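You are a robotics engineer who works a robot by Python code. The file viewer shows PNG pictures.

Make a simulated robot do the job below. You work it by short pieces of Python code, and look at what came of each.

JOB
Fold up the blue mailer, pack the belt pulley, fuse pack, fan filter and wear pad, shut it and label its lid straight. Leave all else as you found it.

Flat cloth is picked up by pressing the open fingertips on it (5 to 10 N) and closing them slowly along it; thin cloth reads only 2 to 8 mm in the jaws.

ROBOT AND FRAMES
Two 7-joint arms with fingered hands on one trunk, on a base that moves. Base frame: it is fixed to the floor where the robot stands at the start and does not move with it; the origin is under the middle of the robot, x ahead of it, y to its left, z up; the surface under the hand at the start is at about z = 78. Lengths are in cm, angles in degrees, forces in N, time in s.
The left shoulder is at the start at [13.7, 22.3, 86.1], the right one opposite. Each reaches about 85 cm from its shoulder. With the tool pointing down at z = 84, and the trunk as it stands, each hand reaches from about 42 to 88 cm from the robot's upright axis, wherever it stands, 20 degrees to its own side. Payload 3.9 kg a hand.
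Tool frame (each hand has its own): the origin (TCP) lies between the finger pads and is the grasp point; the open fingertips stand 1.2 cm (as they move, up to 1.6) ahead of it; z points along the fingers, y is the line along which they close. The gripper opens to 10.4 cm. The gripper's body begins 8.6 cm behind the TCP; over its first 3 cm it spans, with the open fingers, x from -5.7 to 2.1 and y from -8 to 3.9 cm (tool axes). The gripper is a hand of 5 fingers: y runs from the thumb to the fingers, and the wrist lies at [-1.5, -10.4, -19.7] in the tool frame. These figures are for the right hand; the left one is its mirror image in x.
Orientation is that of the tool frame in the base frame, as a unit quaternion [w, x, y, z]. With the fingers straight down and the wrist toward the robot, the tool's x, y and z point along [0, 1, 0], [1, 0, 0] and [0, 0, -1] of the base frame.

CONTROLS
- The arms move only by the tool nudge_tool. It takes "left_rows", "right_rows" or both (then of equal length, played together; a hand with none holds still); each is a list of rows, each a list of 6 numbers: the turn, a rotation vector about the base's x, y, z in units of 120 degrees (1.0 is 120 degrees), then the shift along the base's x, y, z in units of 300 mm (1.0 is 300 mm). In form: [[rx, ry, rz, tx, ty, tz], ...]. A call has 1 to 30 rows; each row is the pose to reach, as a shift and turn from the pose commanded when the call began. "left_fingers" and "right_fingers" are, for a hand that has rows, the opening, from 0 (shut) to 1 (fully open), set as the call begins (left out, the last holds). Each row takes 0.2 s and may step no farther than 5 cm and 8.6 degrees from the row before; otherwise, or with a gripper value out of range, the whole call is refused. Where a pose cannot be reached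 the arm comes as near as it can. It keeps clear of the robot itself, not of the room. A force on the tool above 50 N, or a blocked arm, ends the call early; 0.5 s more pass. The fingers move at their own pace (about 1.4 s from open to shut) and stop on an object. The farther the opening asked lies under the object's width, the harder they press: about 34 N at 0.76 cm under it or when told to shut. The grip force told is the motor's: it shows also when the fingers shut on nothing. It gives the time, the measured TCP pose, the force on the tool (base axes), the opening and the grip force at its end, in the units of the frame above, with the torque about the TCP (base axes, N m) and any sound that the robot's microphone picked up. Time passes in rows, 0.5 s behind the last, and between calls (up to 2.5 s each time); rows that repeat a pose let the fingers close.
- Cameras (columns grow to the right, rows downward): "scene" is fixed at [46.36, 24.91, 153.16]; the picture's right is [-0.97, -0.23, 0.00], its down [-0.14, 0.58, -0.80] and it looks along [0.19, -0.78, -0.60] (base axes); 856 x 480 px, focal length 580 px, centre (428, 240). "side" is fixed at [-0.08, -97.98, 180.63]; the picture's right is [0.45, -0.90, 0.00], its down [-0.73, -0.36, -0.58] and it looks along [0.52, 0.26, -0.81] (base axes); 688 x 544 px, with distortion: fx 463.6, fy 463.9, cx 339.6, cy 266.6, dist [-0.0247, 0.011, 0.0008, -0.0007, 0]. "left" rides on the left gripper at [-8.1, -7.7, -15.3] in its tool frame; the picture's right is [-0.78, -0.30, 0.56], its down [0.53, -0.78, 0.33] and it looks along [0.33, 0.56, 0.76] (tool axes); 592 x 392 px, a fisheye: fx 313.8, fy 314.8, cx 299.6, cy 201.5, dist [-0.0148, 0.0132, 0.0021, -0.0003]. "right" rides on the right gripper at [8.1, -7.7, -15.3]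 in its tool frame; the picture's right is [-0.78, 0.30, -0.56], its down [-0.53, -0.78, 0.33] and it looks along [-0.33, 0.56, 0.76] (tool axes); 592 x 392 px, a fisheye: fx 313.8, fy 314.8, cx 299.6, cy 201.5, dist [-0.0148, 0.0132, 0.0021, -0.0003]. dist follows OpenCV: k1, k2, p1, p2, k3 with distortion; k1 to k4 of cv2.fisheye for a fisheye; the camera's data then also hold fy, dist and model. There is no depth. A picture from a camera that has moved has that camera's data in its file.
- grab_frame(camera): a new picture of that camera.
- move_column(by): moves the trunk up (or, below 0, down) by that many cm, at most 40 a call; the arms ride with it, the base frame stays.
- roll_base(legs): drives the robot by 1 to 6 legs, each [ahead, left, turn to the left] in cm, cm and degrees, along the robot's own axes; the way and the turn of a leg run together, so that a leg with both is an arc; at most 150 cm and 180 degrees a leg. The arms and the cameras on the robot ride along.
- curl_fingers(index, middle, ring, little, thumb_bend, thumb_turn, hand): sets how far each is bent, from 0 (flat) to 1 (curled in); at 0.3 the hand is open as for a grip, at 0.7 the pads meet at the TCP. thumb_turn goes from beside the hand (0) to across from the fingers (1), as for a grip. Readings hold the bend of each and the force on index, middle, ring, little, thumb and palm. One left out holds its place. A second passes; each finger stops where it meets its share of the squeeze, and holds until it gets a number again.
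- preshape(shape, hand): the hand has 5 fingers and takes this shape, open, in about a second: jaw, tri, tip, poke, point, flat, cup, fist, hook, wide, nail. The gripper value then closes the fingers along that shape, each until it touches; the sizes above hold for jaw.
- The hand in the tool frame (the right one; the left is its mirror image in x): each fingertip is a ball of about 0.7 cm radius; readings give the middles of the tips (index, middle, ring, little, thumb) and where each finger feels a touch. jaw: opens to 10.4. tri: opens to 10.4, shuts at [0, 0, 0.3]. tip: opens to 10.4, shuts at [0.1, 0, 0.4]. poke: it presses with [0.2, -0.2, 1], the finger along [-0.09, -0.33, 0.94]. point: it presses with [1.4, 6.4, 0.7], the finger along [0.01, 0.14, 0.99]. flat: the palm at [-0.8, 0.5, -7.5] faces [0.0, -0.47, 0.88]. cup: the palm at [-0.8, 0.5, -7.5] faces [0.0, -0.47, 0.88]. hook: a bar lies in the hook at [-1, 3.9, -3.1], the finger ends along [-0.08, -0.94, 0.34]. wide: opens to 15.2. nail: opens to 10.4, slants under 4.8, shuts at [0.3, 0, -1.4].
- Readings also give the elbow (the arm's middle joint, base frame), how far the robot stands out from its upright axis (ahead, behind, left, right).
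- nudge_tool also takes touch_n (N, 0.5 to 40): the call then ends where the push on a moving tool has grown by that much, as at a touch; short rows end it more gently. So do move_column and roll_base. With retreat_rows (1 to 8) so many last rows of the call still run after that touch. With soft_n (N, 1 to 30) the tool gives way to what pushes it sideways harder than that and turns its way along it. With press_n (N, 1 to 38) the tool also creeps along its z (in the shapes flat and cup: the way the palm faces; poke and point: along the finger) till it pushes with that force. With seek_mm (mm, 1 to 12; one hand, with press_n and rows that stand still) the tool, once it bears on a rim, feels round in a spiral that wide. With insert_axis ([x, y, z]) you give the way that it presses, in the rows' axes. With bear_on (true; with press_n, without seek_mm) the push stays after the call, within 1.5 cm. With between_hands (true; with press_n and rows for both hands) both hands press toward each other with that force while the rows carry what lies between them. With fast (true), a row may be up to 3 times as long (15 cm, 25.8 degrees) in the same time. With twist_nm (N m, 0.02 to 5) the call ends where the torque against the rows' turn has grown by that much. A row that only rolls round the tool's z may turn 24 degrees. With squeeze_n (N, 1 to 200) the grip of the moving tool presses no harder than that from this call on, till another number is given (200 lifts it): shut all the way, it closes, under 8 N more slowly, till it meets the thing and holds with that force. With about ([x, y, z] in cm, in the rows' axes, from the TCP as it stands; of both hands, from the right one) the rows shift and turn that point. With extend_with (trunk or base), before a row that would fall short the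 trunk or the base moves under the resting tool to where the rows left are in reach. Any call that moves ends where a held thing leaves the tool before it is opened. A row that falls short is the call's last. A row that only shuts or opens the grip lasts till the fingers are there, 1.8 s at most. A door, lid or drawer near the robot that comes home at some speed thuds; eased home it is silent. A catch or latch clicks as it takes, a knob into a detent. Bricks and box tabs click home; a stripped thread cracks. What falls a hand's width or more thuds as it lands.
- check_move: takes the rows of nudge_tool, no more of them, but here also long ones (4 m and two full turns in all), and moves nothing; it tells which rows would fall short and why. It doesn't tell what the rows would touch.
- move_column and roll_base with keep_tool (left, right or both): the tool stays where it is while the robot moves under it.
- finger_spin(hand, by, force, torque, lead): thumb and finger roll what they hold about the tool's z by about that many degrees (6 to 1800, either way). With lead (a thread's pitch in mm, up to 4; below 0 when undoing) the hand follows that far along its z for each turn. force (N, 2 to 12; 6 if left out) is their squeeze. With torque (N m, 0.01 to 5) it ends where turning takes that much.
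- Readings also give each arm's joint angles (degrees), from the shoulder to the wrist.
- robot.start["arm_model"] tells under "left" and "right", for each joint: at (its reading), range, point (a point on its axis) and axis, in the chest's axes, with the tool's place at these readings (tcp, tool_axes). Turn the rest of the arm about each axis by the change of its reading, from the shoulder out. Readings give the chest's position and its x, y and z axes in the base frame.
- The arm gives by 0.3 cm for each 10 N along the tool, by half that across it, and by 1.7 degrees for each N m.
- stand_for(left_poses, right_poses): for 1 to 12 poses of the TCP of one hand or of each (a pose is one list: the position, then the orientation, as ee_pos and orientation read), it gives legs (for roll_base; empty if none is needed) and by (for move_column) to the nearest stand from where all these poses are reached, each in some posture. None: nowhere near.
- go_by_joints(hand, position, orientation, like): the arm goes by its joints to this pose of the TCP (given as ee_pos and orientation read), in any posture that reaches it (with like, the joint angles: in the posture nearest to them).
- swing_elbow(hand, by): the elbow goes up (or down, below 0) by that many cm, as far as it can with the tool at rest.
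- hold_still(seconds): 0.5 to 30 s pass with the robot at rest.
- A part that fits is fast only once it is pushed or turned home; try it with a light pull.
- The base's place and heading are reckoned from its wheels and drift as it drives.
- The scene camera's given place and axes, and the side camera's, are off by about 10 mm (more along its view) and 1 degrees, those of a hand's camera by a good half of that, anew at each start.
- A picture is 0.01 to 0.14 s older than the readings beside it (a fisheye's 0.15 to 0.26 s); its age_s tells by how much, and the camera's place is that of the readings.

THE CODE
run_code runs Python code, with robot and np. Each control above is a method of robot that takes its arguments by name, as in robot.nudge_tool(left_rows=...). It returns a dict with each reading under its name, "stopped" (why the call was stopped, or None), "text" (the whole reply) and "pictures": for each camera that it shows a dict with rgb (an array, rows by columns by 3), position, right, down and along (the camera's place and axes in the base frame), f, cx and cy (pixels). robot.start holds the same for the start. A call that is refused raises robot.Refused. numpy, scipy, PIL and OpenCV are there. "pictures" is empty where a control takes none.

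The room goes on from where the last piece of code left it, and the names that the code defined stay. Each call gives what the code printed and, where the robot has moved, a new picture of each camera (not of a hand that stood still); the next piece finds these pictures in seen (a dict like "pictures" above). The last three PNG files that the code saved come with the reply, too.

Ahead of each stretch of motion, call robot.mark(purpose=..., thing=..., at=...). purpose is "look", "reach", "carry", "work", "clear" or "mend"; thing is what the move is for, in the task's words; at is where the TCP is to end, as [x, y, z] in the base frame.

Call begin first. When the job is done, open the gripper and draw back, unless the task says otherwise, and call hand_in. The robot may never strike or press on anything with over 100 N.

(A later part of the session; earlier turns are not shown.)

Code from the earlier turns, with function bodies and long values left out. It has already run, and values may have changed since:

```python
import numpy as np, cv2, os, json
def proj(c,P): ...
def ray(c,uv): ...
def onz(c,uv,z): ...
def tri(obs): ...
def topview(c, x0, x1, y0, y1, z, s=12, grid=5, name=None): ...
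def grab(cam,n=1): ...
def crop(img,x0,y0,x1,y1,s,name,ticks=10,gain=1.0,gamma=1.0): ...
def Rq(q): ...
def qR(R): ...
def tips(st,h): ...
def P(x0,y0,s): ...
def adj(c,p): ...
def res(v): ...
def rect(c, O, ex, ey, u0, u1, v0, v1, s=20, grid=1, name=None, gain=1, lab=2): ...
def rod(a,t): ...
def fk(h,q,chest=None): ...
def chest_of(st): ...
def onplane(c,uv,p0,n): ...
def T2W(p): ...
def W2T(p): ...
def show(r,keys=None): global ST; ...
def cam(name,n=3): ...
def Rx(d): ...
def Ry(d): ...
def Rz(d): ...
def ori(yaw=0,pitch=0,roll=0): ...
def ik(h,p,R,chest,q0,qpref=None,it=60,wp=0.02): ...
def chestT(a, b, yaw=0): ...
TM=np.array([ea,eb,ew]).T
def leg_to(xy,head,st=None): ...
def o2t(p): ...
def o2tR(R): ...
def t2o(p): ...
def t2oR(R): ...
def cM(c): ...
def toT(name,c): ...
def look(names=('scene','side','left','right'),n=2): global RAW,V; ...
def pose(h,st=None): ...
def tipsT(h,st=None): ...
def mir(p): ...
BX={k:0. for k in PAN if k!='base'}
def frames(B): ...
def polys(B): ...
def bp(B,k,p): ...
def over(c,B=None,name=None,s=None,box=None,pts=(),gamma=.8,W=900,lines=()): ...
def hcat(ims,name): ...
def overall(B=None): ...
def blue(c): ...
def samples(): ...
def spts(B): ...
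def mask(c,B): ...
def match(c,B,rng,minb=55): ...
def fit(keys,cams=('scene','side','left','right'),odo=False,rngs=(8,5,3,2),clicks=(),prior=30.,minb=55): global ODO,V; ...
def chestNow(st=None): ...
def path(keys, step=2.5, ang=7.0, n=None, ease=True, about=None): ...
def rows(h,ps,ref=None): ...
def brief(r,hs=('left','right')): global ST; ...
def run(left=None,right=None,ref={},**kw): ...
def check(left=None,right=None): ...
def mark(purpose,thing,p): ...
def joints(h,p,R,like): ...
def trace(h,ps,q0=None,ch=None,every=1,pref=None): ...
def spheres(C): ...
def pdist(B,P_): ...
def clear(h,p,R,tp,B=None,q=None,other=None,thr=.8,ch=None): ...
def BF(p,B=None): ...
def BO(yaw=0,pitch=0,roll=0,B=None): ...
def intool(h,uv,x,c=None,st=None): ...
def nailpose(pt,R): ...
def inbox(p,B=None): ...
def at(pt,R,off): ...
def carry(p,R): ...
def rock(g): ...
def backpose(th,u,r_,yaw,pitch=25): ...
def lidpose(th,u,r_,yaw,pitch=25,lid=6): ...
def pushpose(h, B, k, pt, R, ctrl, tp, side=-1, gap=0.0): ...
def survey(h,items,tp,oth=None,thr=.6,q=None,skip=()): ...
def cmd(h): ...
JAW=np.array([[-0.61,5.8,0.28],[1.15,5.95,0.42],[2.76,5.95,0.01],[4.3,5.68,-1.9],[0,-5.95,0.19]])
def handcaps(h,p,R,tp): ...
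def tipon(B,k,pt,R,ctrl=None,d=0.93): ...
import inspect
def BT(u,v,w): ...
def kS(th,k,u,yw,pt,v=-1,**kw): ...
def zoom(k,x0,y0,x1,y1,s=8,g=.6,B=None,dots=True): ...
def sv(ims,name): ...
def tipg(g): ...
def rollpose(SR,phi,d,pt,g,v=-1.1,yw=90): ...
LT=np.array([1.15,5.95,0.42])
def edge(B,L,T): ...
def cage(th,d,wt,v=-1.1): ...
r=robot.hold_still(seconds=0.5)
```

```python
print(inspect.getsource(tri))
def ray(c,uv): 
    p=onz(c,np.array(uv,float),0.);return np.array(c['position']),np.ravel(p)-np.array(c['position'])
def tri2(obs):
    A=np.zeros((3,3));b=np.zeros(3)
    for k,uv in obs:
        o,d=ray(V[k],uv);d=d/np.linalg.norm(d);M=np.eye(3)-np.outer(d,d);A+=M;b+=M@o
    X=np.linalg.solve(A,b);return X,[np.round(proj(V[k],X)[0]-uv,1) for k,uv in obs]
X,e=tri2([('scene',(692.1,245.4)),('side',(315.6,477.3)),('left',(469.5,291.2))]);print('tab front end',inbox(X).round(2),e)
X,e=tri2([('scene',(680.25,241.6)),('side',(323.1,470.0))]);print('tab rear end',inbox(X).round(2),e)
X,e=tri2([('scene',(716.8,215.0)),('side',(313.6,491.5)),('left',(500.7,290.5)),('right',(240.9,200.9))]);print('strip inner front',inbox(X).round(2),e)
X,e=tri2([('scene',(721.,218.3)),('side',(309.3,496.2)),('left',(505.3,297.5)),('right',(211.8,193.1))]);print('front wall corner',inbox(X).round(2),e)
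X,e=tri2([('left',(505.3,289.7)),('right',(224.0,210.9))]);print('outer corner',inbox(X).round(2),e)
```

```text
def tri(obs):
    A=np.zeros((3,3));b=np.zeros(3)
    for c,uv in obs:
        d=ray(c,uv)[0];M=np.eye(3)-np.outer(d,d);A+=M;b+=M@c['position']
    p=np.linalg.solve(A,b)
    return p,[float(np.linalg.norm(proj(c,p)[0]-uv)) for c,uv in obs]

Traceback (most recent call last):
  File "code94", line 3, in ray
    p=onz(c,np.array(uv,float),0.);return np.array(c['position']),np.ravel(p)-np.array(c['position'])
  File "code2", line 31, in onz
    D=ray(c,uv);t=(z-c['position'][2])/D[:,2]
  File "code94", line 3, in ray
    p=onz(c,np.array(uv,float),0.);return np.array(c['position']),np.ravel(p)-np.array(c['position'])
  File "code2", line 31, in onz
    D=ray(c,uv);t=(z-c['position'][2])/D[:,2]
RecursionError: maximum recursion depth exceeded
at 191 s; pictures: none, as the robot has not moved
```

```python
import linecache,ast
def getdef(name,upto=94):
    out=None
    for i in range(1,upto):
        src=''.join(linecache.getlines('code%d'%i))
        if not src: continue
        try: t=ast.parse(src)
        except Exception: continue
        for n in t.body:
            if isinstance(n,ast.FunctionDef) and n.name==name: out=(i,ast.get_source_segment(src,n))
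    return out
d=getdef('ray');print(d);exec(d[1],globals())
for n in ['zoom','sv','edge','cage','tipg','rollpose','kS','BT']: print(n,(getdef(n,60) or [None])[0])
def tri2(obs): return tri([(V[k],np.array(uv,float)) for k,uv in obs])
X,e=tri2([('scene',(692.1,245.4)),('side',(315.6,477.3)),('left',(469.5,291.2))]);print('tab front end',inbox(X).round(2),e)
X,e=tri2([('scene',(680.25,241.6)),('side',(323.1,470.0))]);print('tab rear end',inbox(X).round(2),e)
X,e=tri2([('scene',(716.8,215.0)),('side',(313.6,491.5)),('left',(500.7,290.5)),('right',(240.9,200.9))]);print('strip inner front',inbox(X).round(2),e)
X,e=tri2([('scene',(721.,218.3)),('side',(309.3,496.2)),('left',(505.3,297.5)),('right',(211.8,193.1))]);print('front wall corner',inbox(X).round(2),e)
X,e=tri2([('left',(505.3,289.7)),('right',(224.0,210.9))]);print('outer corner',inbox(X).round(2),e)
```

```text
(2, "def ray(c,uv):\n    uv=np.atleast_2d(np.asarray(uv,float))\n    fx=c['f'];fy=c.get('fy',fx);m=c.get('model')\n    K=np.array([[fx,0,c['cx']],[0,fy,c['cy']],[0,0,1]])\n    if m=='fisheye':\n        u=(uv[:,0]-c['cx'])/fx;v=(uv[:,1]-c['cy'])/fy;td=np.hypot(u,v);th=td.copy();k=c['dist']\n        for i in range(20): th=td/(1+k[0]*th**2+k[1]*th**4+k[2]*th**6+k[3]*th**8)\n        s=np.sin(th)/np.maximum(td,1e-9);d=np.stack([u*s,v*s,np.cos(th)],1)\n    else:\n        p=cv2.undistortPoints(uv.reshape(-1,1,2),K,np.array(c['dist']) if m=='radial' else None).reshape(-1,2)\n        d=np.c_[p,np.ones(len(p))]\n    D=d@np.array([c['right'],c['down'],c['along']])\n    return D/np.linalg.norm(D,axis=1)[:,None]")
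zoom None
sv None
edge None
cage None
tipg None
rollpose None
kS None
BT None
tab front end [ 9.25 -5.84  0.85] [0.385726363177145, 1.3585992089764942, 1.463591600038016]
tab rear end [ 9.09 -3.49  0.84] [0.34646698007093585, 0.3593040502830911]
strip inner front [12.14 -8.18  8.17] [0.46852214730696407, 0.656708530504774, 2.1862099643931066, 4.124651641569309]
front wall corner [12.2  -9.24  7.59] [0.25198665680587473, 1.0331666808122013, 1.3285960168741056, 1.3232571161938274]
outer corner [12.8  -8.51  7.87] [0.986540974758966, 2.3782209899611604]
at 191 s; pictures: none, as the robot has not moved
```

```python
BX.update(F=84,SR=90,TR=85,IR=73)
fit(['a','b','yaw','F','B','LID'],cams=('scene','side','left','right'),rngs=(4,3,2))
sv([zoom('right',175,160,300,290,7,g=.45),zoom('right',280,0,450,170,5,g=.45)],'a.png')
c=V['right'];print('cam',inbox(np.array(c['position'])))
def onv(c,uv,v):
    o=inbox(np.array(c['position']));d=inbox(np.array(c['position'])+ray(c,uv)[0])-o;return o+d*(v-o[1])/d[1]
def onu(c,uv,u):
    o=inbox(np.array(c['position']));d=inbox(np.array(c['position'])+ray(c,uv)[0])-o;return o+d*(u-o[0])/d[0]
def onw(c,uv,w):
    o=inbox(np.array(c['position']));d=inbox(np.array(c['position'])+ray(c,uv)[0])-o;return o+d*(w-o[2])/d[2]
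P=lambda x,y:(195+x/11-.5,175+y/11-.5)
for nm,uv in [('strip outer',P(435,425)),('strip inner',P(510,292)),('strip mid',P(470,358)),('wall top corner',P(325,400)),('F corner out',P(175,205)),('F corner in',P(222,228)),('ear top root',P(235,262)),('ear top',P(440,385))]:
    print(nm,onw(c,uv,8.1).round(2),onw(c,uv,7.8).round(2))
```

```text
{'a': (0.56, 0.0), 'b': (6.83, 0.0), 'yaw': (1.67, 0.1), 'F': (84.08, 0.2), 'B': (89.3, 0.3), 'LID': (13.02, 0.4)} ODO [-0.5  0.   0. ] {'scene': 293, 'side': 291, 'left': 93, 'right': 193} med 0.54
cam [ 19.11 -10.18  20.29]
strip outer [12.74 -7.79  8.1 ] [12.59 -7.74  7.8 ]
strip inner [12.04 -7.77  8.1 ] [11.86 -7.71  7.8 ]
strip mid [12.4  -7.79  8.1 ] [12.23 -7.73  7.8 ]
wall top corner [12.92 -8.24  8.1 ] [12.77 -8.19  7.8 ]
F corner out [12.56 -9.15  8.1 ] [12.4  -9.13  7.8 ]
F corner in [12.53 -8.94  8.1 ] [12.37 -8.91  7.8 ]
ear top root [12.63 -8.83  8.1 ] [12.47 -8.79  7.8 ]
ear top [12.58 -7.85  8.1 ] [12.42 -7.79  7.8 ]
at 191 s; pictures: a.png
```

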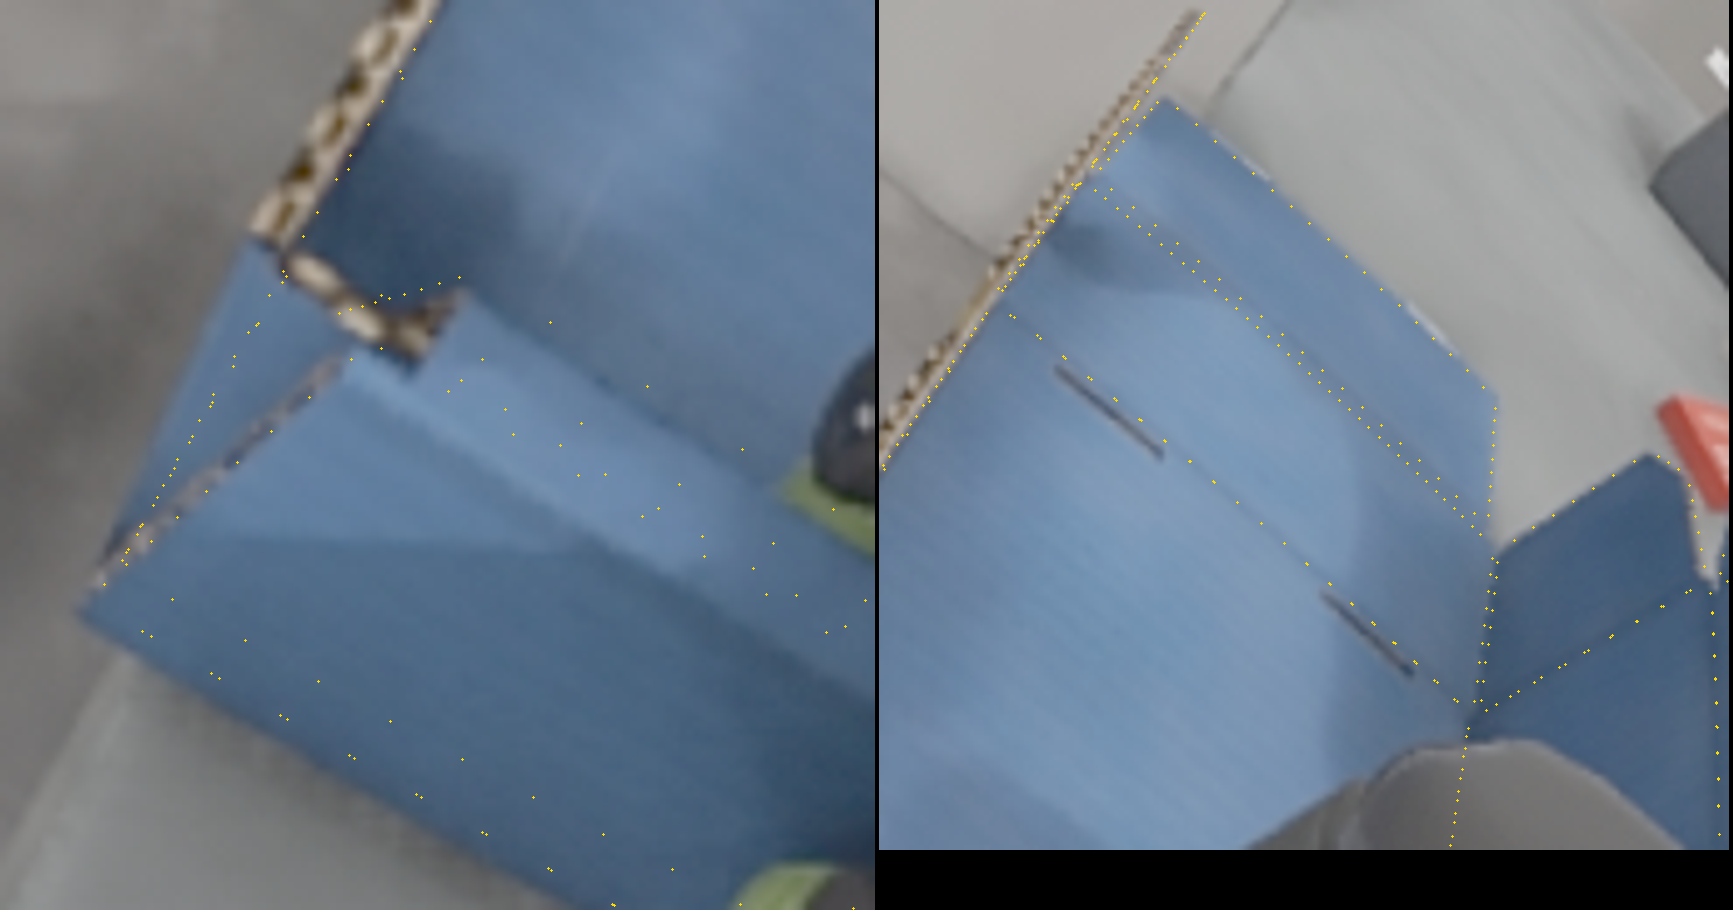

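```python
BX.update(F=82.5,TR=79,IR=79)
def tq(r):
    p,R=pose('right',r);F_=-TM.T@np.array(r.get('right_mean force',r['right_wrist_force']));M=-TM.T@np.array(r['right_moment'])*100
    return 'F on box',F_.round(1),'inward moment',round(float(-(M+np.cross(p-BT(12.55,0,.15),F_))[1]),1)
cr=cmd('right');print(cr[0],pose('right')[0],tq(ST))
k=(cr[0]+np.array([-.1,0,-.1]),BO(90,-8))
mark('mend','right side wall of the blue mailer (clamp the back ear)',k[0])
r=run(right=path([cr,k],n=3)+[k]*2,ref={'right':cr});print(tq(r),r['right_finger forces'],inbox(tipsT('right')).round(2))
```

```text
[12.02  4.69  4.63] [11.94  4.99  4.68] ('F on box', array([-1. ,  0.5, -2.8]), 'inward moment', 30.0)
t 192.3 stopped: None | ["right joints allow a turn about the tool's z of: [100.0, -100.0]"]
right p [11.87  4.83  4.54] y [-0.99 -0.03 -0.14] z [ 0.14  0.01 -0.99] F [ 2.57 -0.42  4.7 ] open 1.84 ff [9.4, 9.7, 3.8, 0.0, 22.7, 0.1] q [ 42.  36. -44. 110.  73. -87. -39.] elb [ 40. -13.  17.]
('F on box', array([-0.5,  0. , -4.4]), 'inward moment', 39.6) [9.4, 9.7, 3.8, 0.0, 22.7, 0.1] [[ 9.74 -3.14  3.77]
 [ 9.75 -1.2   4.08]
 [ 9.91  0.43  4.29]
 [ 9.51  1.84  5.51]
 [12.9  -2.06  4.35]]
at 192 s; pictures: scene, right, side
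```

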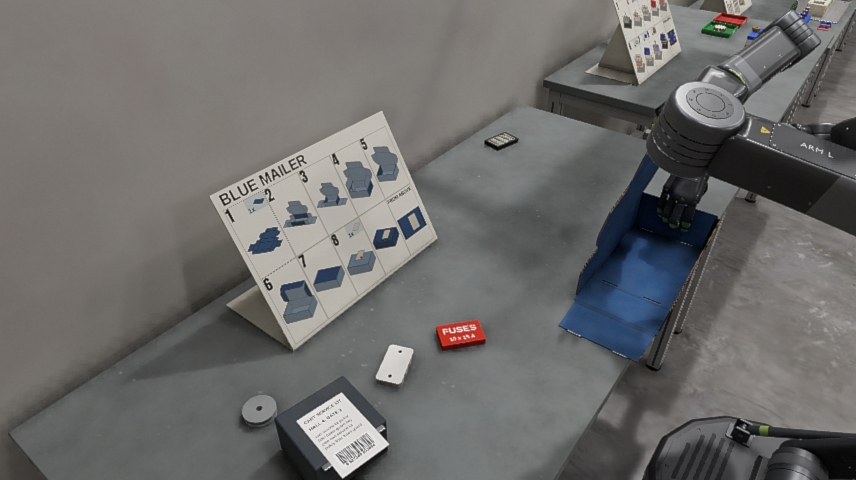

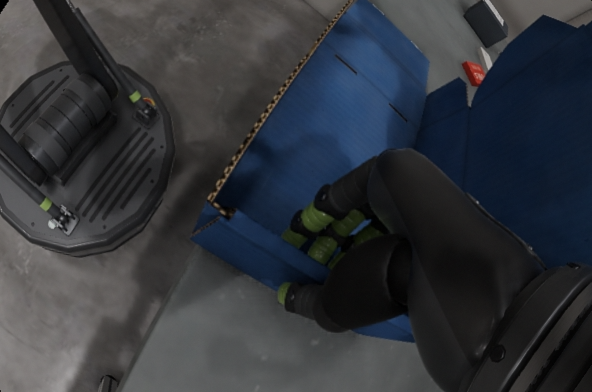

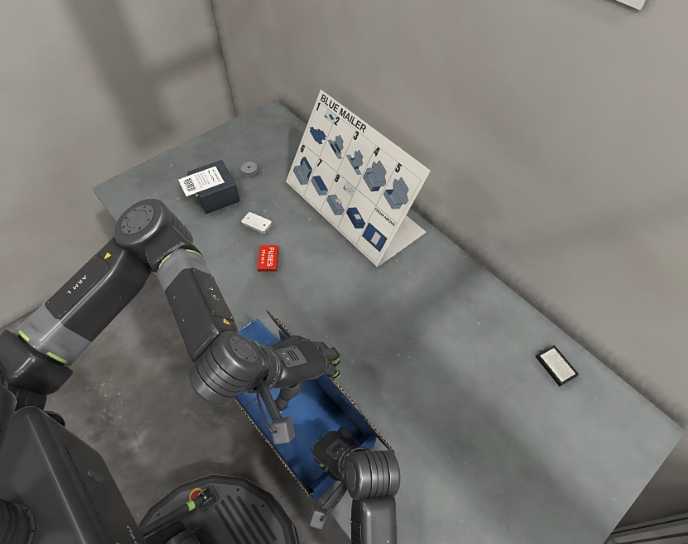

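```python
look(n=3);fit(['a','b','yaw','F','B','LID'],rngs=(4,3,2))
sv([zoom('right',175,160,300,290,7,g=.45),zoom('scene',630,185,735,260,8,g=.4)],'a.png')
print(inbox(tipsT('right')).round(2),inbox(tipsT('left')).round(2),edge(BX['B'],BX['LID'],BX['TK']))
```

```text
{'a': (0.33, 0.0), 'b': (6.76, 0.0), 'yaw': (1.16, 0.1), 'F': (84.9, 0.3), 'B': (88.83, 0.4), 'LID': (13.42, 0.5)} ODO [-0.5  0.   0. ] {'scene': 307, 'side': 299, 'left': 98, 'right': 176} med 0.55
[[10.   -2.99  3.77]
 [10.   -1.05  4.08]
 [10.14  0.58  4.29]
 [ 9.73  1.99  5.51]
 [13.15 -1.88  4.35]] [[ 3.67  5.47 27.4 ]
 [ 1.94  5.64 27.37]
 [ 0.32  5.84 27.7 ]
 [-1.23  5.82 29.63]
 [ 2.07 -6.14 28.04]] [ 3.    3.36 30.44]
at 192 s; pictures: a.png
```

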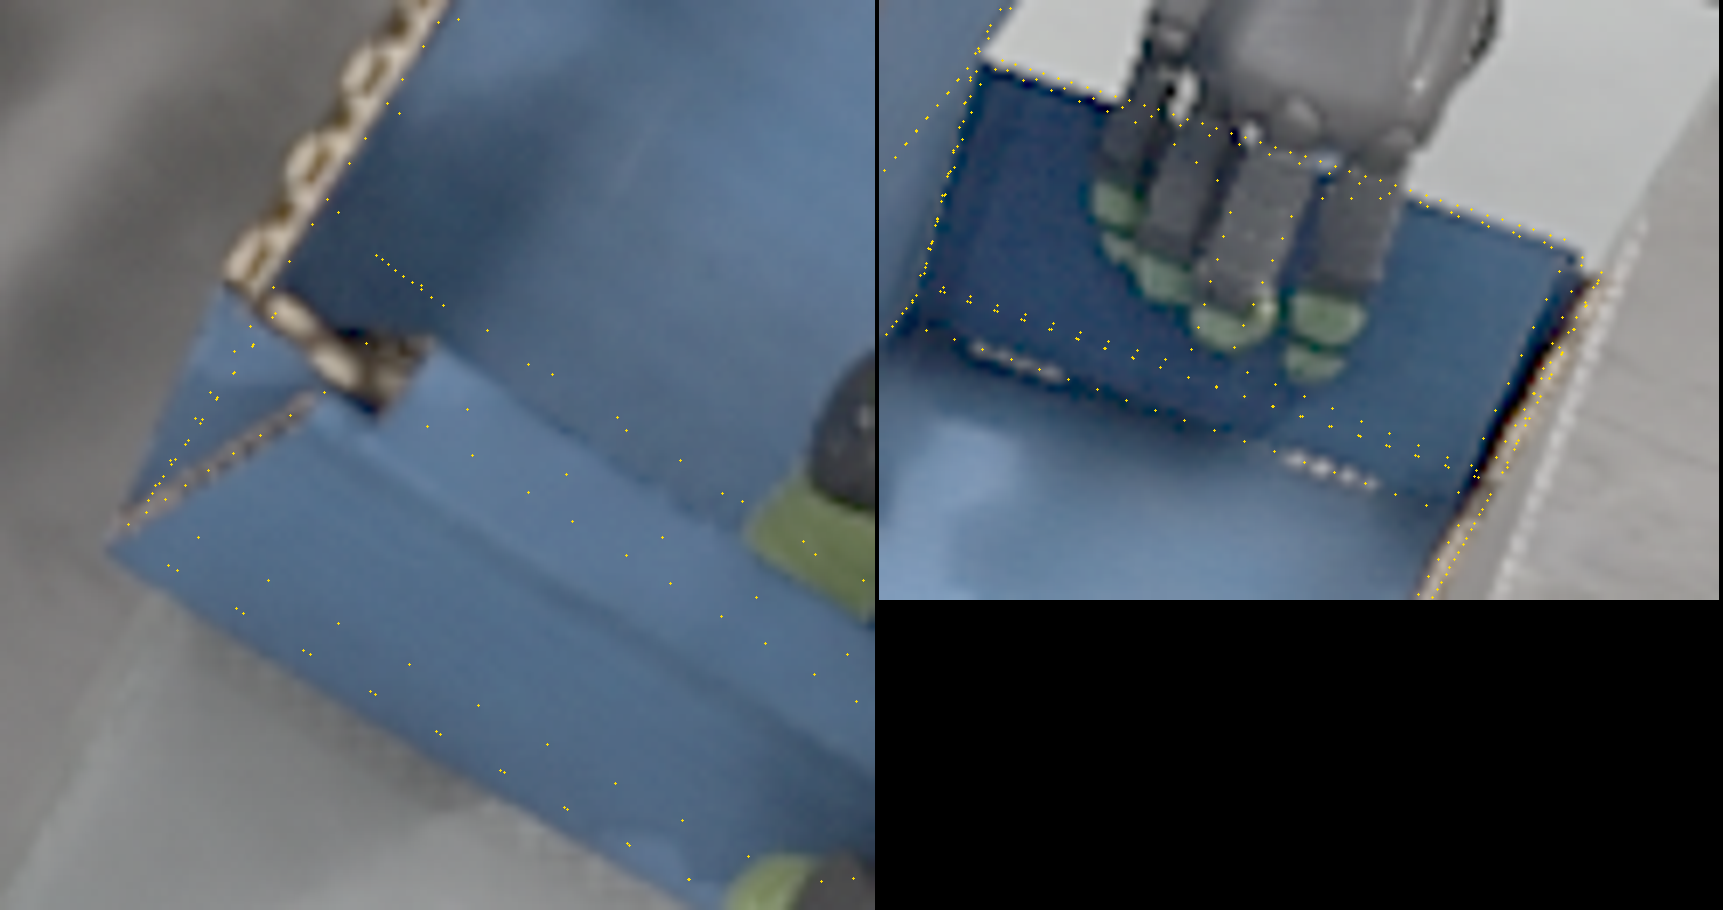

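```python
BX.update(F=83.5,TR=72,IR=91)
p0=pose('left')
keys=[p0,at(BT(1.9,5.9,31.6),BO(-5,0),LT),at(BT(1.6,1.5,32.6),BO(-5,-1),LT),at(BT(1.0,-2.3,27),BO(-4,-4),LT),(BT(0.2,-8.9,14),BO(-1,-7)),(BT(0,-8.7,5.2),BO(0,-7))]
othR=handcaps('right',*pose('right'),np.array(ST['right_fingertips']))
survey('left',[(i,k,BX) for i,k in enumerate(keys)],JAW,othR,thr=1.5)
ps=path(keys,step=3.0,ang=5,about=LT);print(len(ps))
t=robot.check_move(left_rows=rows('left',ps))['text'];print(t[:200])
if t.startswith('every row'):
    mark('mend','front wall of the blue mailer (push upright)',ps[-1][0])
    r=run(left=ps,left_fingers=0.7);print(tq(r),r['right_finger forces'],r['right_opening'])
    look();fit(['a','b','yaw','F','B','LID'],rngs=(5,4,3,2));overall()
```

```text
0 [112.  16. -88. 114.  75. -92.  94.] 0.0 elb [-30.  -1.  48.] wr [ 1. -3. 48.] {'f3/TK': 1.5, 'f0/TK': 0.6, 'f2/TK': 1.1, 'f1/TK': 0.6}
1 [121.  17. -90. 112.  81. -89.  93.] 0.0 elb [-30.  -3.  52.] wr [ 1. -4. 52.] {}
2 [128.  16. -91. 117.  88. -88.  98.] 0.0 elb [-30.  -4.  55.] wr [ 0. -8. 53.] {}
3 [127.  15. -95. 125.  88. -85. 109.] 0.0 elb [-29.  -4.  55.] wr [  0. -10.  48.] {}
4 [ 111.   11. -109.  131.   67.  -82.  124.] 0.0 elb [-27.   0.  47.] wr [ -1. -10.  35.] {}
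5 [  95.   11. -115.  126.   50.  -86.  125.] 0.0 elb [-26.   2.  37.] wr [ -1. -10.  26.] {}
14
every row is in reach
left fingertips at the last pose, as now bent (base frame): [[19.5, -77.9, 82.5], [20.1, -76.3, 82.4], [20.8, -74.7, 82.8], [21.4, -73.3, 84.7], [8.9, -72.9, 84.1]]
t 195.7 stopped: None | ["left joints allow a turn about the tool's z of: [80.0, -60.0]"]
left p [ 0.45 -1.96  5.08] y [-0.02  0.99 -0.12] z [ 0.   -0.12 -0.99] F [ 0.29 -0.42 -0.2 ] open 7.26 ff [0.1, 0.1, 0.1, 0.0, 0.0, 0.0] q [  93.   12. -112.  128.   49.  -89.  124.] elb [-27.   2.  36.]
('F on box', array([-1.8,  1.8, -5.2]), 'inward moment', 40.4) [9.3, 9.1, 3.8, 0.0, 21.8, 0.1] 1.83
{'a': (0.12, 0.0), 'b': (6.73, 0.0), 'yaw': (0.33, 0.1), 'F': (85.28, 0.3), 'B': (84.47, 0.5), 'LID': (19.8, 0.7)} ODO [-0.5  0.   0. ] {'scene': 118, 'side': 214, 'left': 98, 'right': 108} med 0.47
at 196 s; pictures: scene, left, side, a.png, b.png
```

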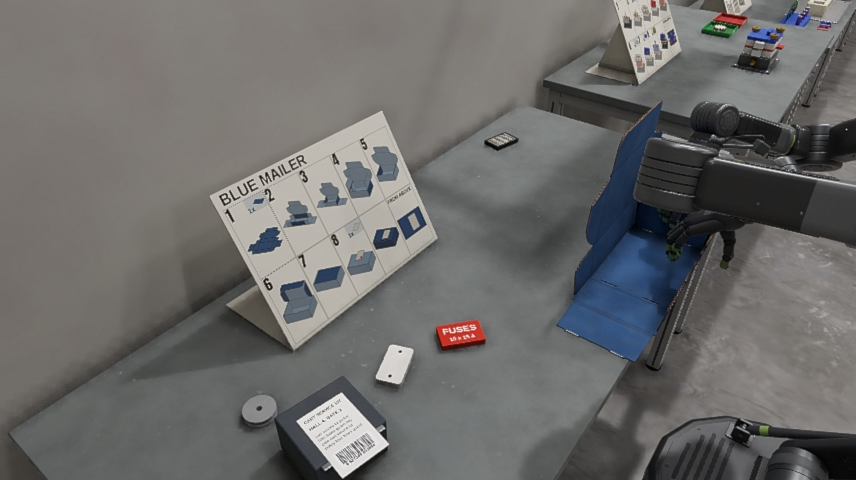

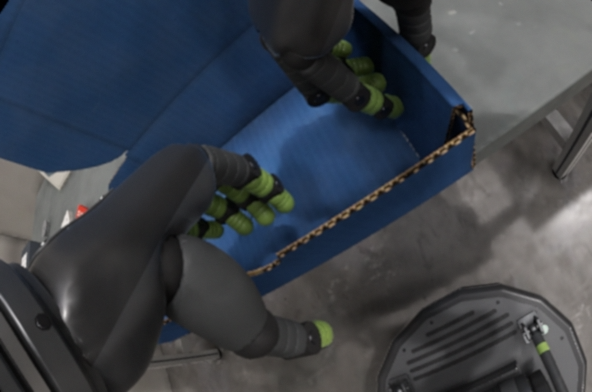

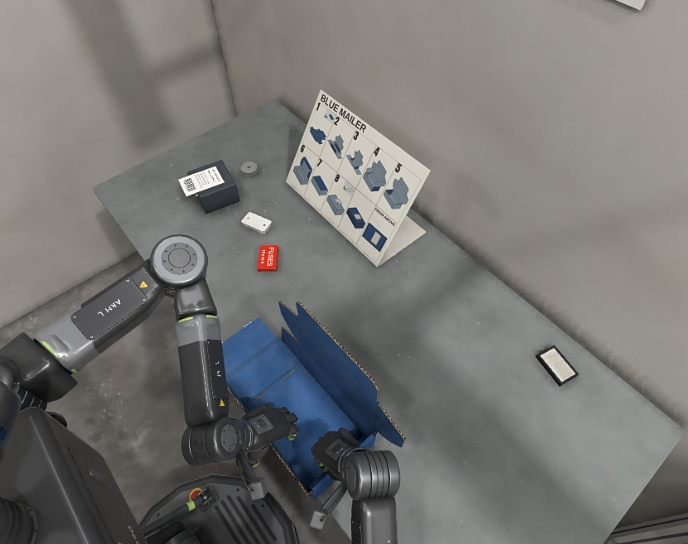

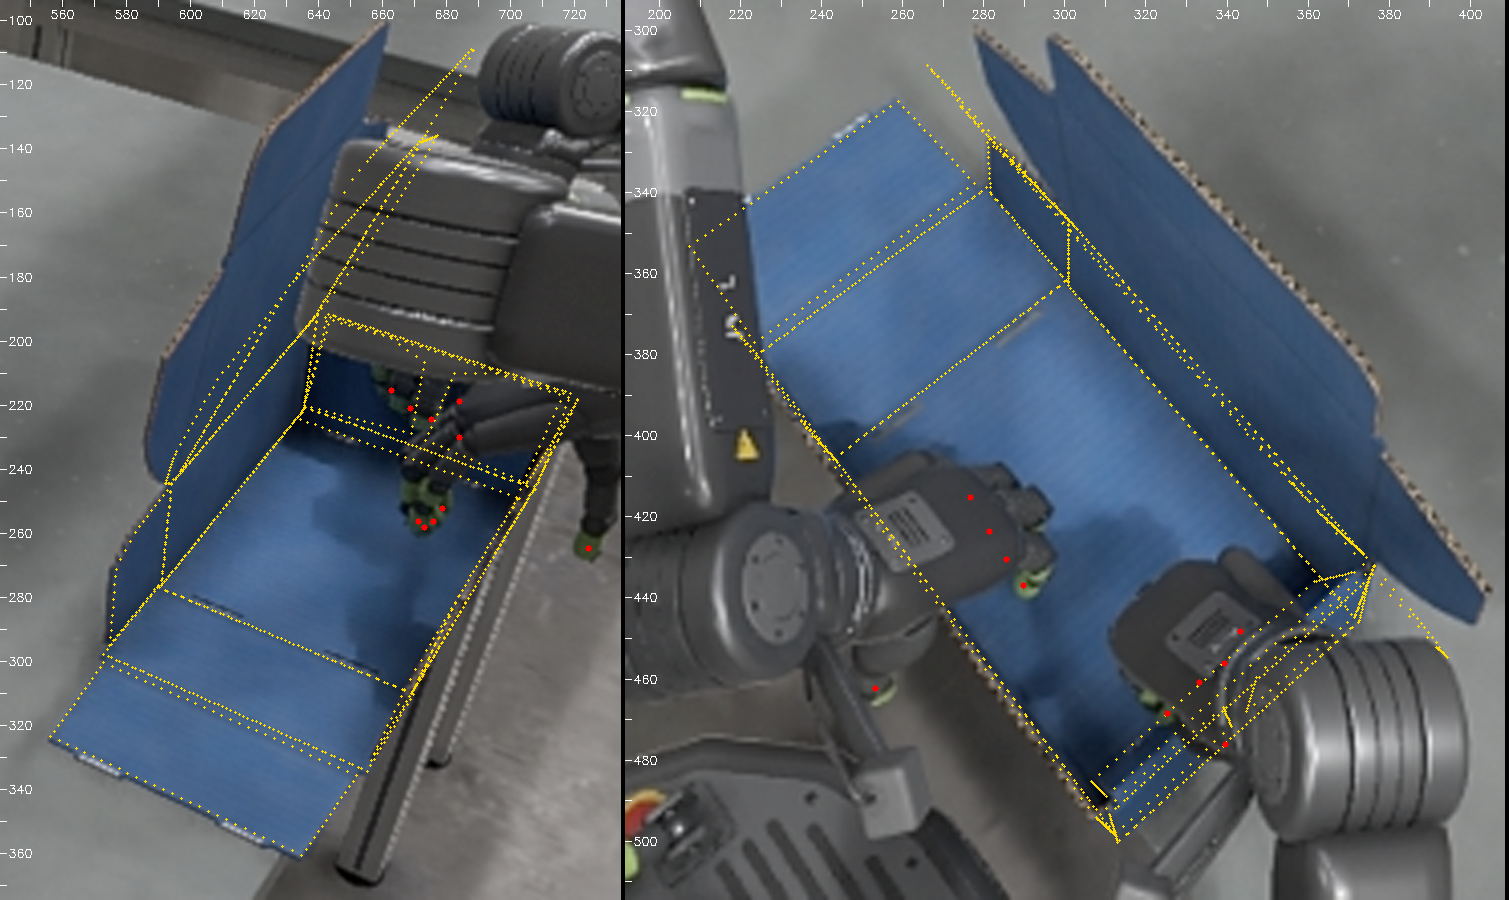

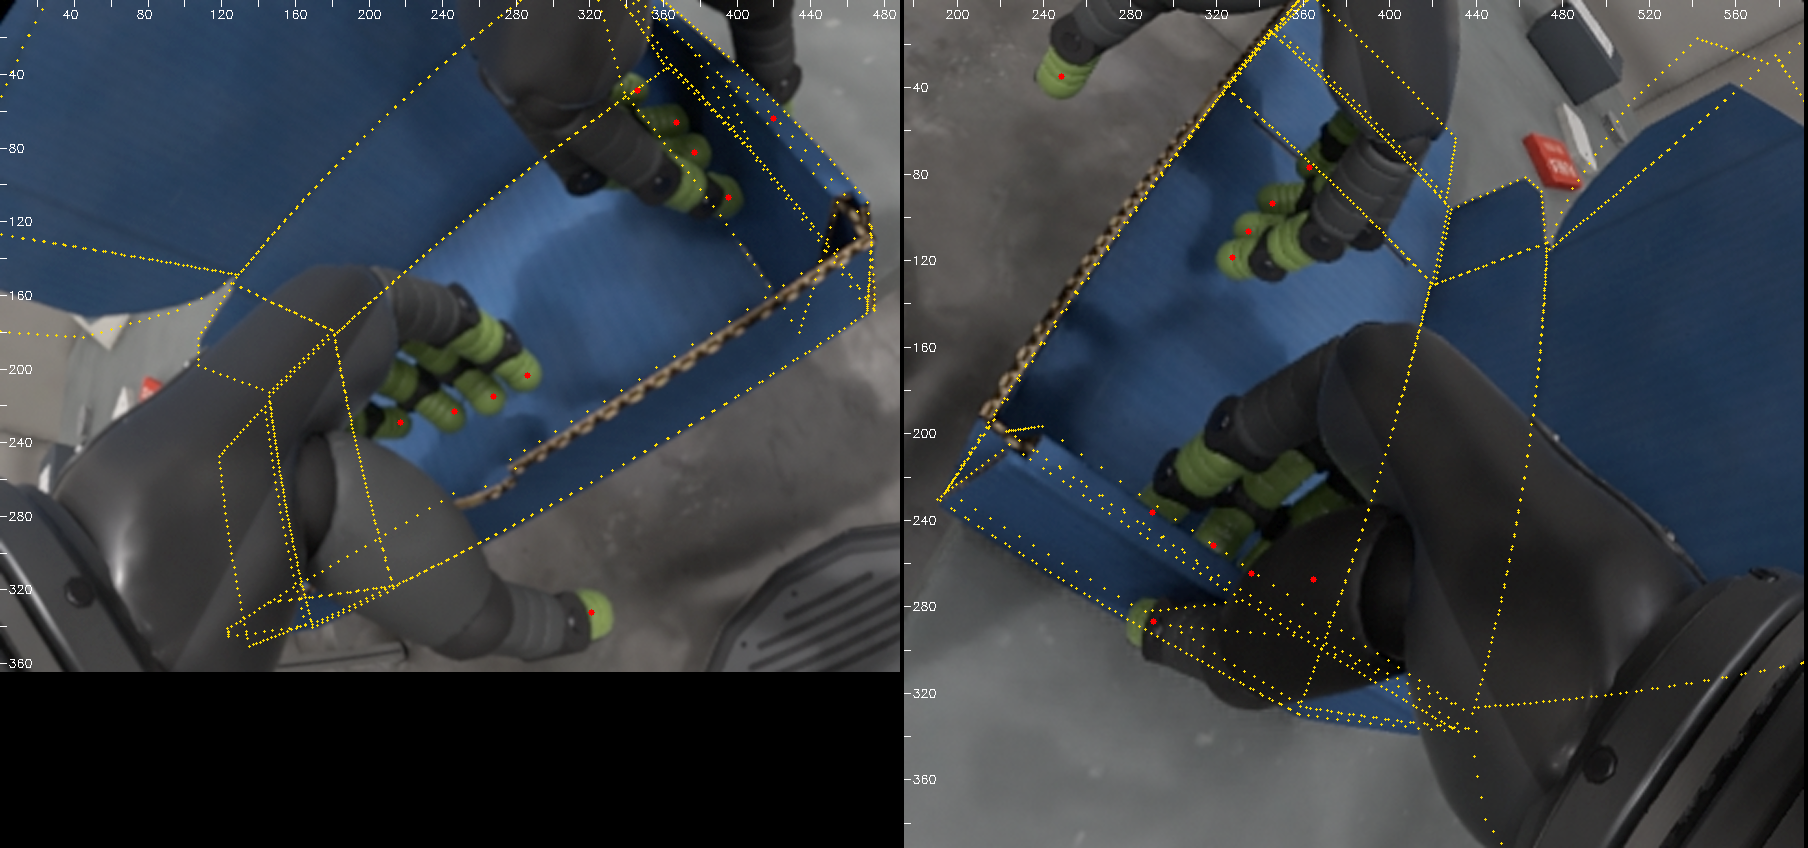

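```python
BX.update(B=82,LID=9,F=83.5);look(n=4)
fit(['a','b','yaw','F','B','LID','TK'],rngs=(6,4,3,2))
sv([zoom('left',400,85,490,185,9,g=.45,dots=False),zoom('left',400,85,490,185,9,g=.45)],'a.png')
sv([zoom('left',320,0,490,185,5,g=.35,dots=False),zoom('scene',615,195,715,265,9,g=.4,dots=False)],'b.png')
print(inbox(np.array(V['left']['position'])))
```

```text
{'a': (0.08, 0.0), 'b': (6.74, 0.0), 'yaw': (0.42, 0.1), 'F': (85.2, 0.3), 'B': (83.63, 0.5), 'LID': (7.77, 0.8), 'TK': (1.2, 0.8)} ODO [-0.5  0.   0. ] {'scene': 191, 'side': 271, 'left': 109, 'right': 126} med 0.47
[  8.62 -14.22  20.8 ]
at 196 s; pictures: a.png, b.png
```

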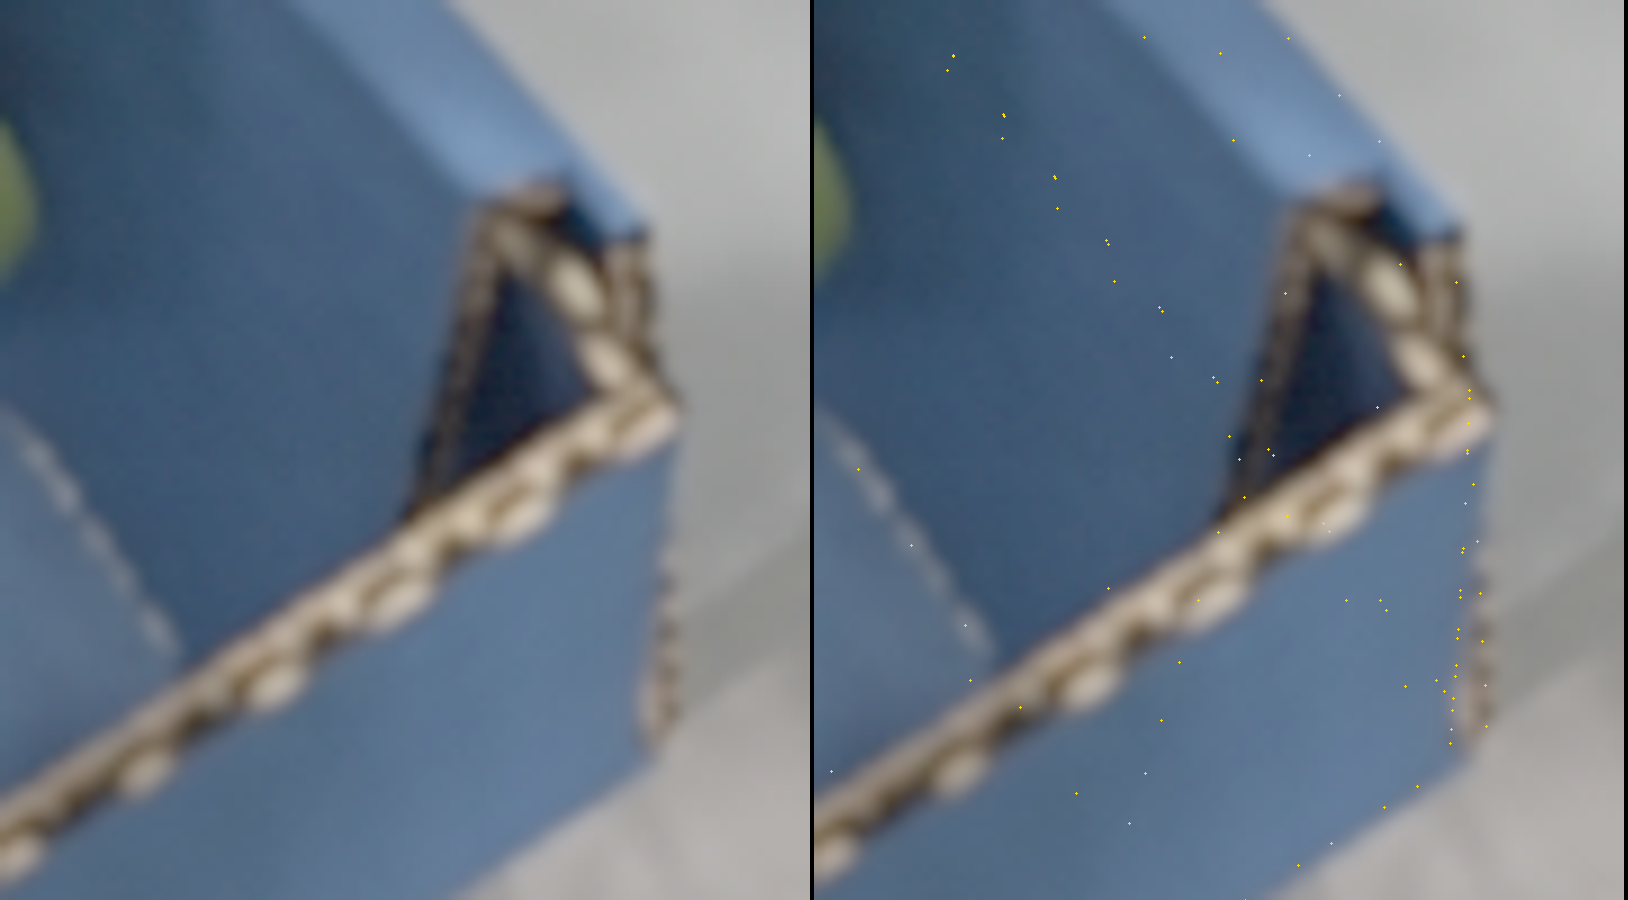

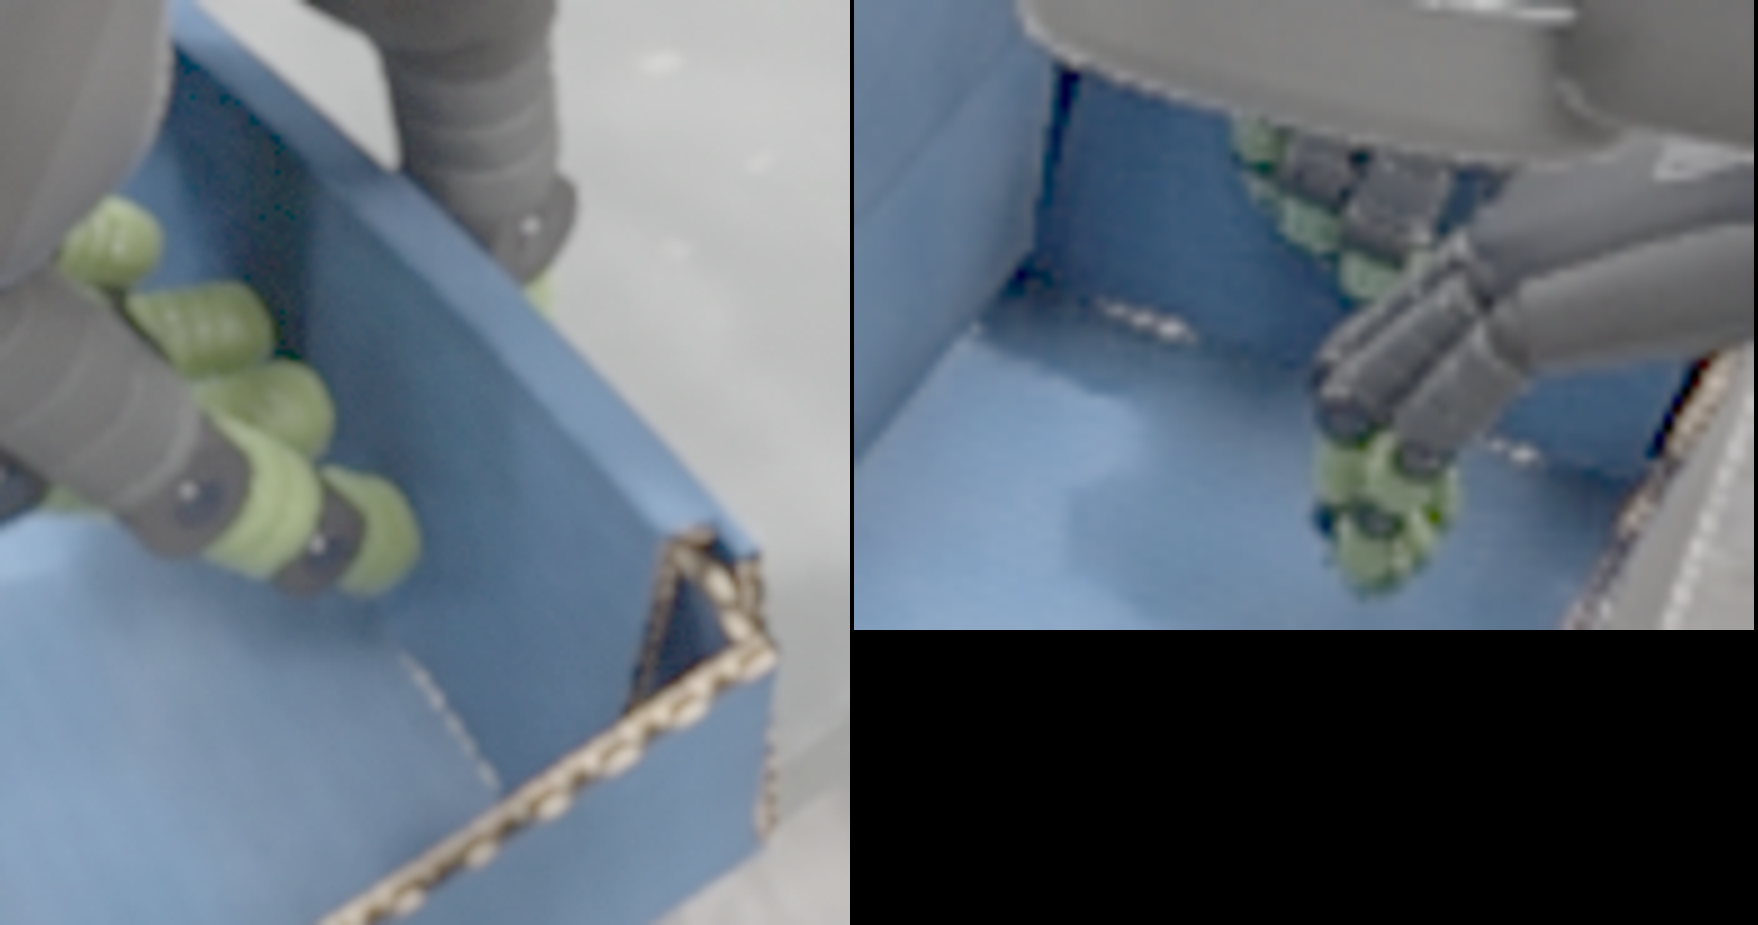

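```python
c=V['left'];P=lambda x,y:(400+x/9-.5,85+y/9-.5)
for nm,uv,v in [('strip top inner',P(478,203),-7.75),('strip top outer',P(562,176),-7.75),('strip under outer',P(575,205),-7.75),('inner top mid',P(488,240),-7.74),('inner low mid',P(428,500),-7.66),('outer top',P(628,240),-8.1),('outer low',P(660,700),-8.1),('outer foot',P(660,750),-8.1)]: print(nm,onv(c,uv,v).round(2))
for nm,uv in [('ear top a',P(545,250)),('ear top b',P(620,370)),('F top corner',P(655,415))]: print(nm,onu(c,uv,12.25).round(2),onw(c,uv,7.85).round(2))
for nm,uv in [('tab rear',P(3,408)),('tab front',P(178,660))]: print(nm,[onw(c,uv,w).round(2) for w in (.3,.6,.9)])
cs=V['scene'];Q=lambda x,y:(615+(x-854)/9-.5,195+y/9-.5)
for nm,uv in [('back tab rear',Q(1103,308)),('back tab front',Q(1195,335)),('front tab front',Q(1537,457))]: print(nm,[onw(cs,uv,w).round(2) for w in (.3,.6,.9)])
print(inbox(tipsT('right')).round(2))
sv([zoom('right',180,180,260,250,11,g=.45,dots=False)],'a.png')
```

```text
strip top inner [11.84 -7.75  8.46]
strip top outer [12.35 -7.75  8.2 ]
strip under outer [12.4  -7.75  7.86]
inner top mid [11.86 -7.74  8.06]
inner low mid [11.2  -7.66  5.62]
outer top [12.49 -8.1   7.91]
outer low [12.45 -8.1   1.45]
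outer foot [12.42 -8.1   0.44]
ear top a [12.25 -7.62  7.37] [12.12 -7.86  7.85]
ear top b [12.25 -8.26  7.01] [12.03 -8.62  7.85]
F top corner [12.25 -8.57  7.  ] [12.03 -8.92  7.85]
tab rear [array([ 9.71, -2.6 ,  0.3 ]), array([ 9.69, -2.77,  0.6 ]), array([ 9.68, -2.94,  0.9 ])]
tab front [array([ 9.72, -5.31,  0.3 ]), array([ 9.7 , -5.44,  0.6 ]), array([ 9.69, -5.57,  0.9 ])]
back tab rear [array([10.15,  5.62,  0.3 ]), array([9.7 , 5.52, 0.6 ]), array([9.25, 5.42, 0.9 ])]
back tab front [array([10.4 ,  3.36,  0.3 ]), array([9.95, 3.27, 0.6 ]), array([9.5 , 3.19, 0.9 ])]
front tab front [array([10.42, -5.01,  0.3 ]), array([ 9.96, -5.07,  0.6 ]), array([ 9.51, -5.13,  0.9 ])]
[[10.18 -2.84  3.57]
 [10.19 -0.81  4.15]
 [10.35  0.72  4.32]
 [ 9.91  2.12  5.53]
 [13.22 -1.69  4.33]]
at 196 s; pictures: a.png
```

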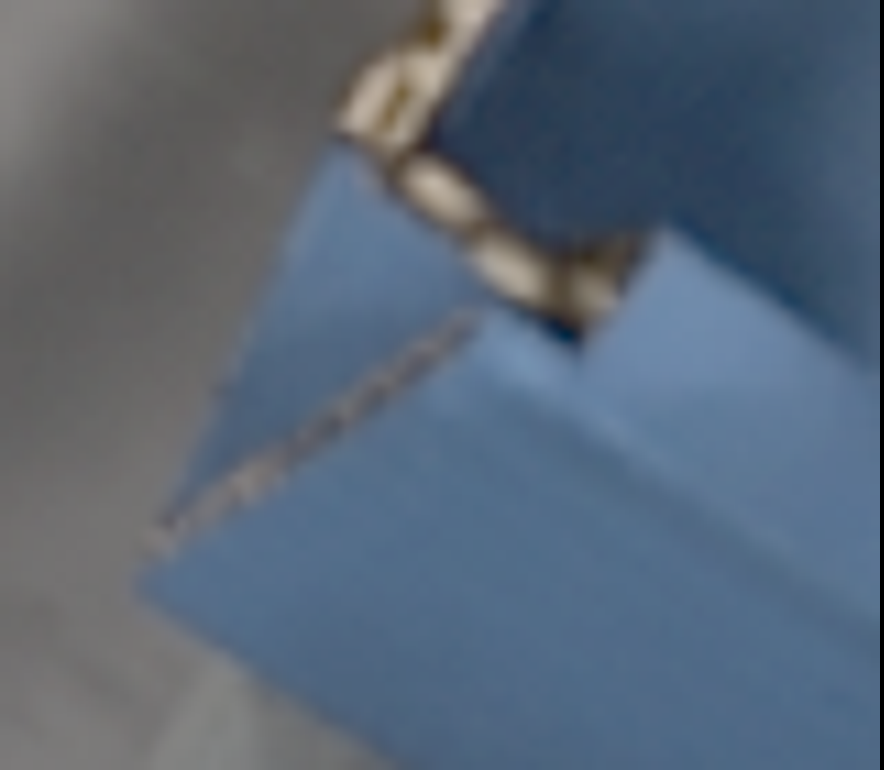

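```python
BX.update(F=83.7,TR=65,IR=99)
p0=pose('left');print(inbox(p0[0]))
k=(BT(0.35,-8.55,5.1),p0[1])
r=run(left=[k]*5,left_fingers=0.0,squeeze_n=25);print(r['left_finger_force'],tq(r),r['right_opening'],inbox(tipsT('left')).round(2))
if not r['stopped']:
    cl=cmd('left');k2=(cl[0]+BT(0,0.75,0)-BT(0,0,0),cl[1])
    r=run(left=path([cl,k2],n=5)+[k2]*2,ref={'left':cl},touch_n=20)
    print(tq(r),r['right_opening'],r['right_finger forces'],inbox(tipsT('left')).round(2))
look(n=3);fit(['a','b','yaw','F','B','LID'],rngs=(5,3,2))
sv([zoom('left',320,0,500,200,5,g=.4,dots=False),zoom('right',180,170,270,260,9,g=.45,dots=False)],'b.png')
```

```text
[ 0.3  -8.7   5.08]
t 197.1 stopped: None | ["left joints allow a turn about the tool's z of: [80.0, -60.0]"]
left p [ 0.53 -1.86  5.27] y [-0.02  0.99 -0.12] z [ 0.   -0.12 -0.99] F [ 0.82 -0.63  0.  ] open 3.67 ff [0.0, 0.0, 0.1, 0.0, 0.0, 0.1] q [  93.   12. -112.  128.   50.  -88.  124.] elb [-27.   2.  36.]
0.0 ('F on box', array([-1.5,  0.7, -5.5]), 'inward moment', 40.2) 1.83 [[  0.99  -6.48   4.65]
 [ -0.74  -6.26   4.63]
 [ -2.37  -6.12   5.02]
 [ -4.01  -6.75   6.27]
 [  0.41 -11.39   5.33]]
t 199.3 stopped: None | ["left joints allow a turn about the tool's z of: [80.0, -60.0]"]
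left p [ 0.34 -1.13  5.21] y [-0.02  0.99 -0.12] z [-0.   -0.12 -0.99] F [-2.3  -4.26 -0.3 ] open 0.01 ff [11.9, 5.2, 3.5, 0.8, 25.2, 0.1] q [  93.   13. -112.  126.   50.  -88.  122.] elb [-27.   2.  36.]
('F on box', array([-1.1, -2. , -4.7]), 'inward moment', 31.3) 1.81 [9.8, 7.8, 3.5, 0.1, 21.0, 0.0] [[ 0.67 -7.61  4.74]
 [-0.9  -7.54  4.9 ]
 [-2.54 -7.57  5.26]
 [-4.07 -7.56  6.35]
 [ 0.18 -8.81  4.99]]
{'a': (0.14, 0.0), 'b': (7.03, 0.0), 'yaw': (-0.83, 0.1), 'F': (86.57, 0.4), 'B': (83.08, 0.4), 'LID': (8.33, 0.6)} ODO [-0.5  0.   0. ] {'scene': 135, 'side': 269, 'left': 94, 'right': 88} med 0.42
at 199 s; pictures: scene, left, side, b.png
```

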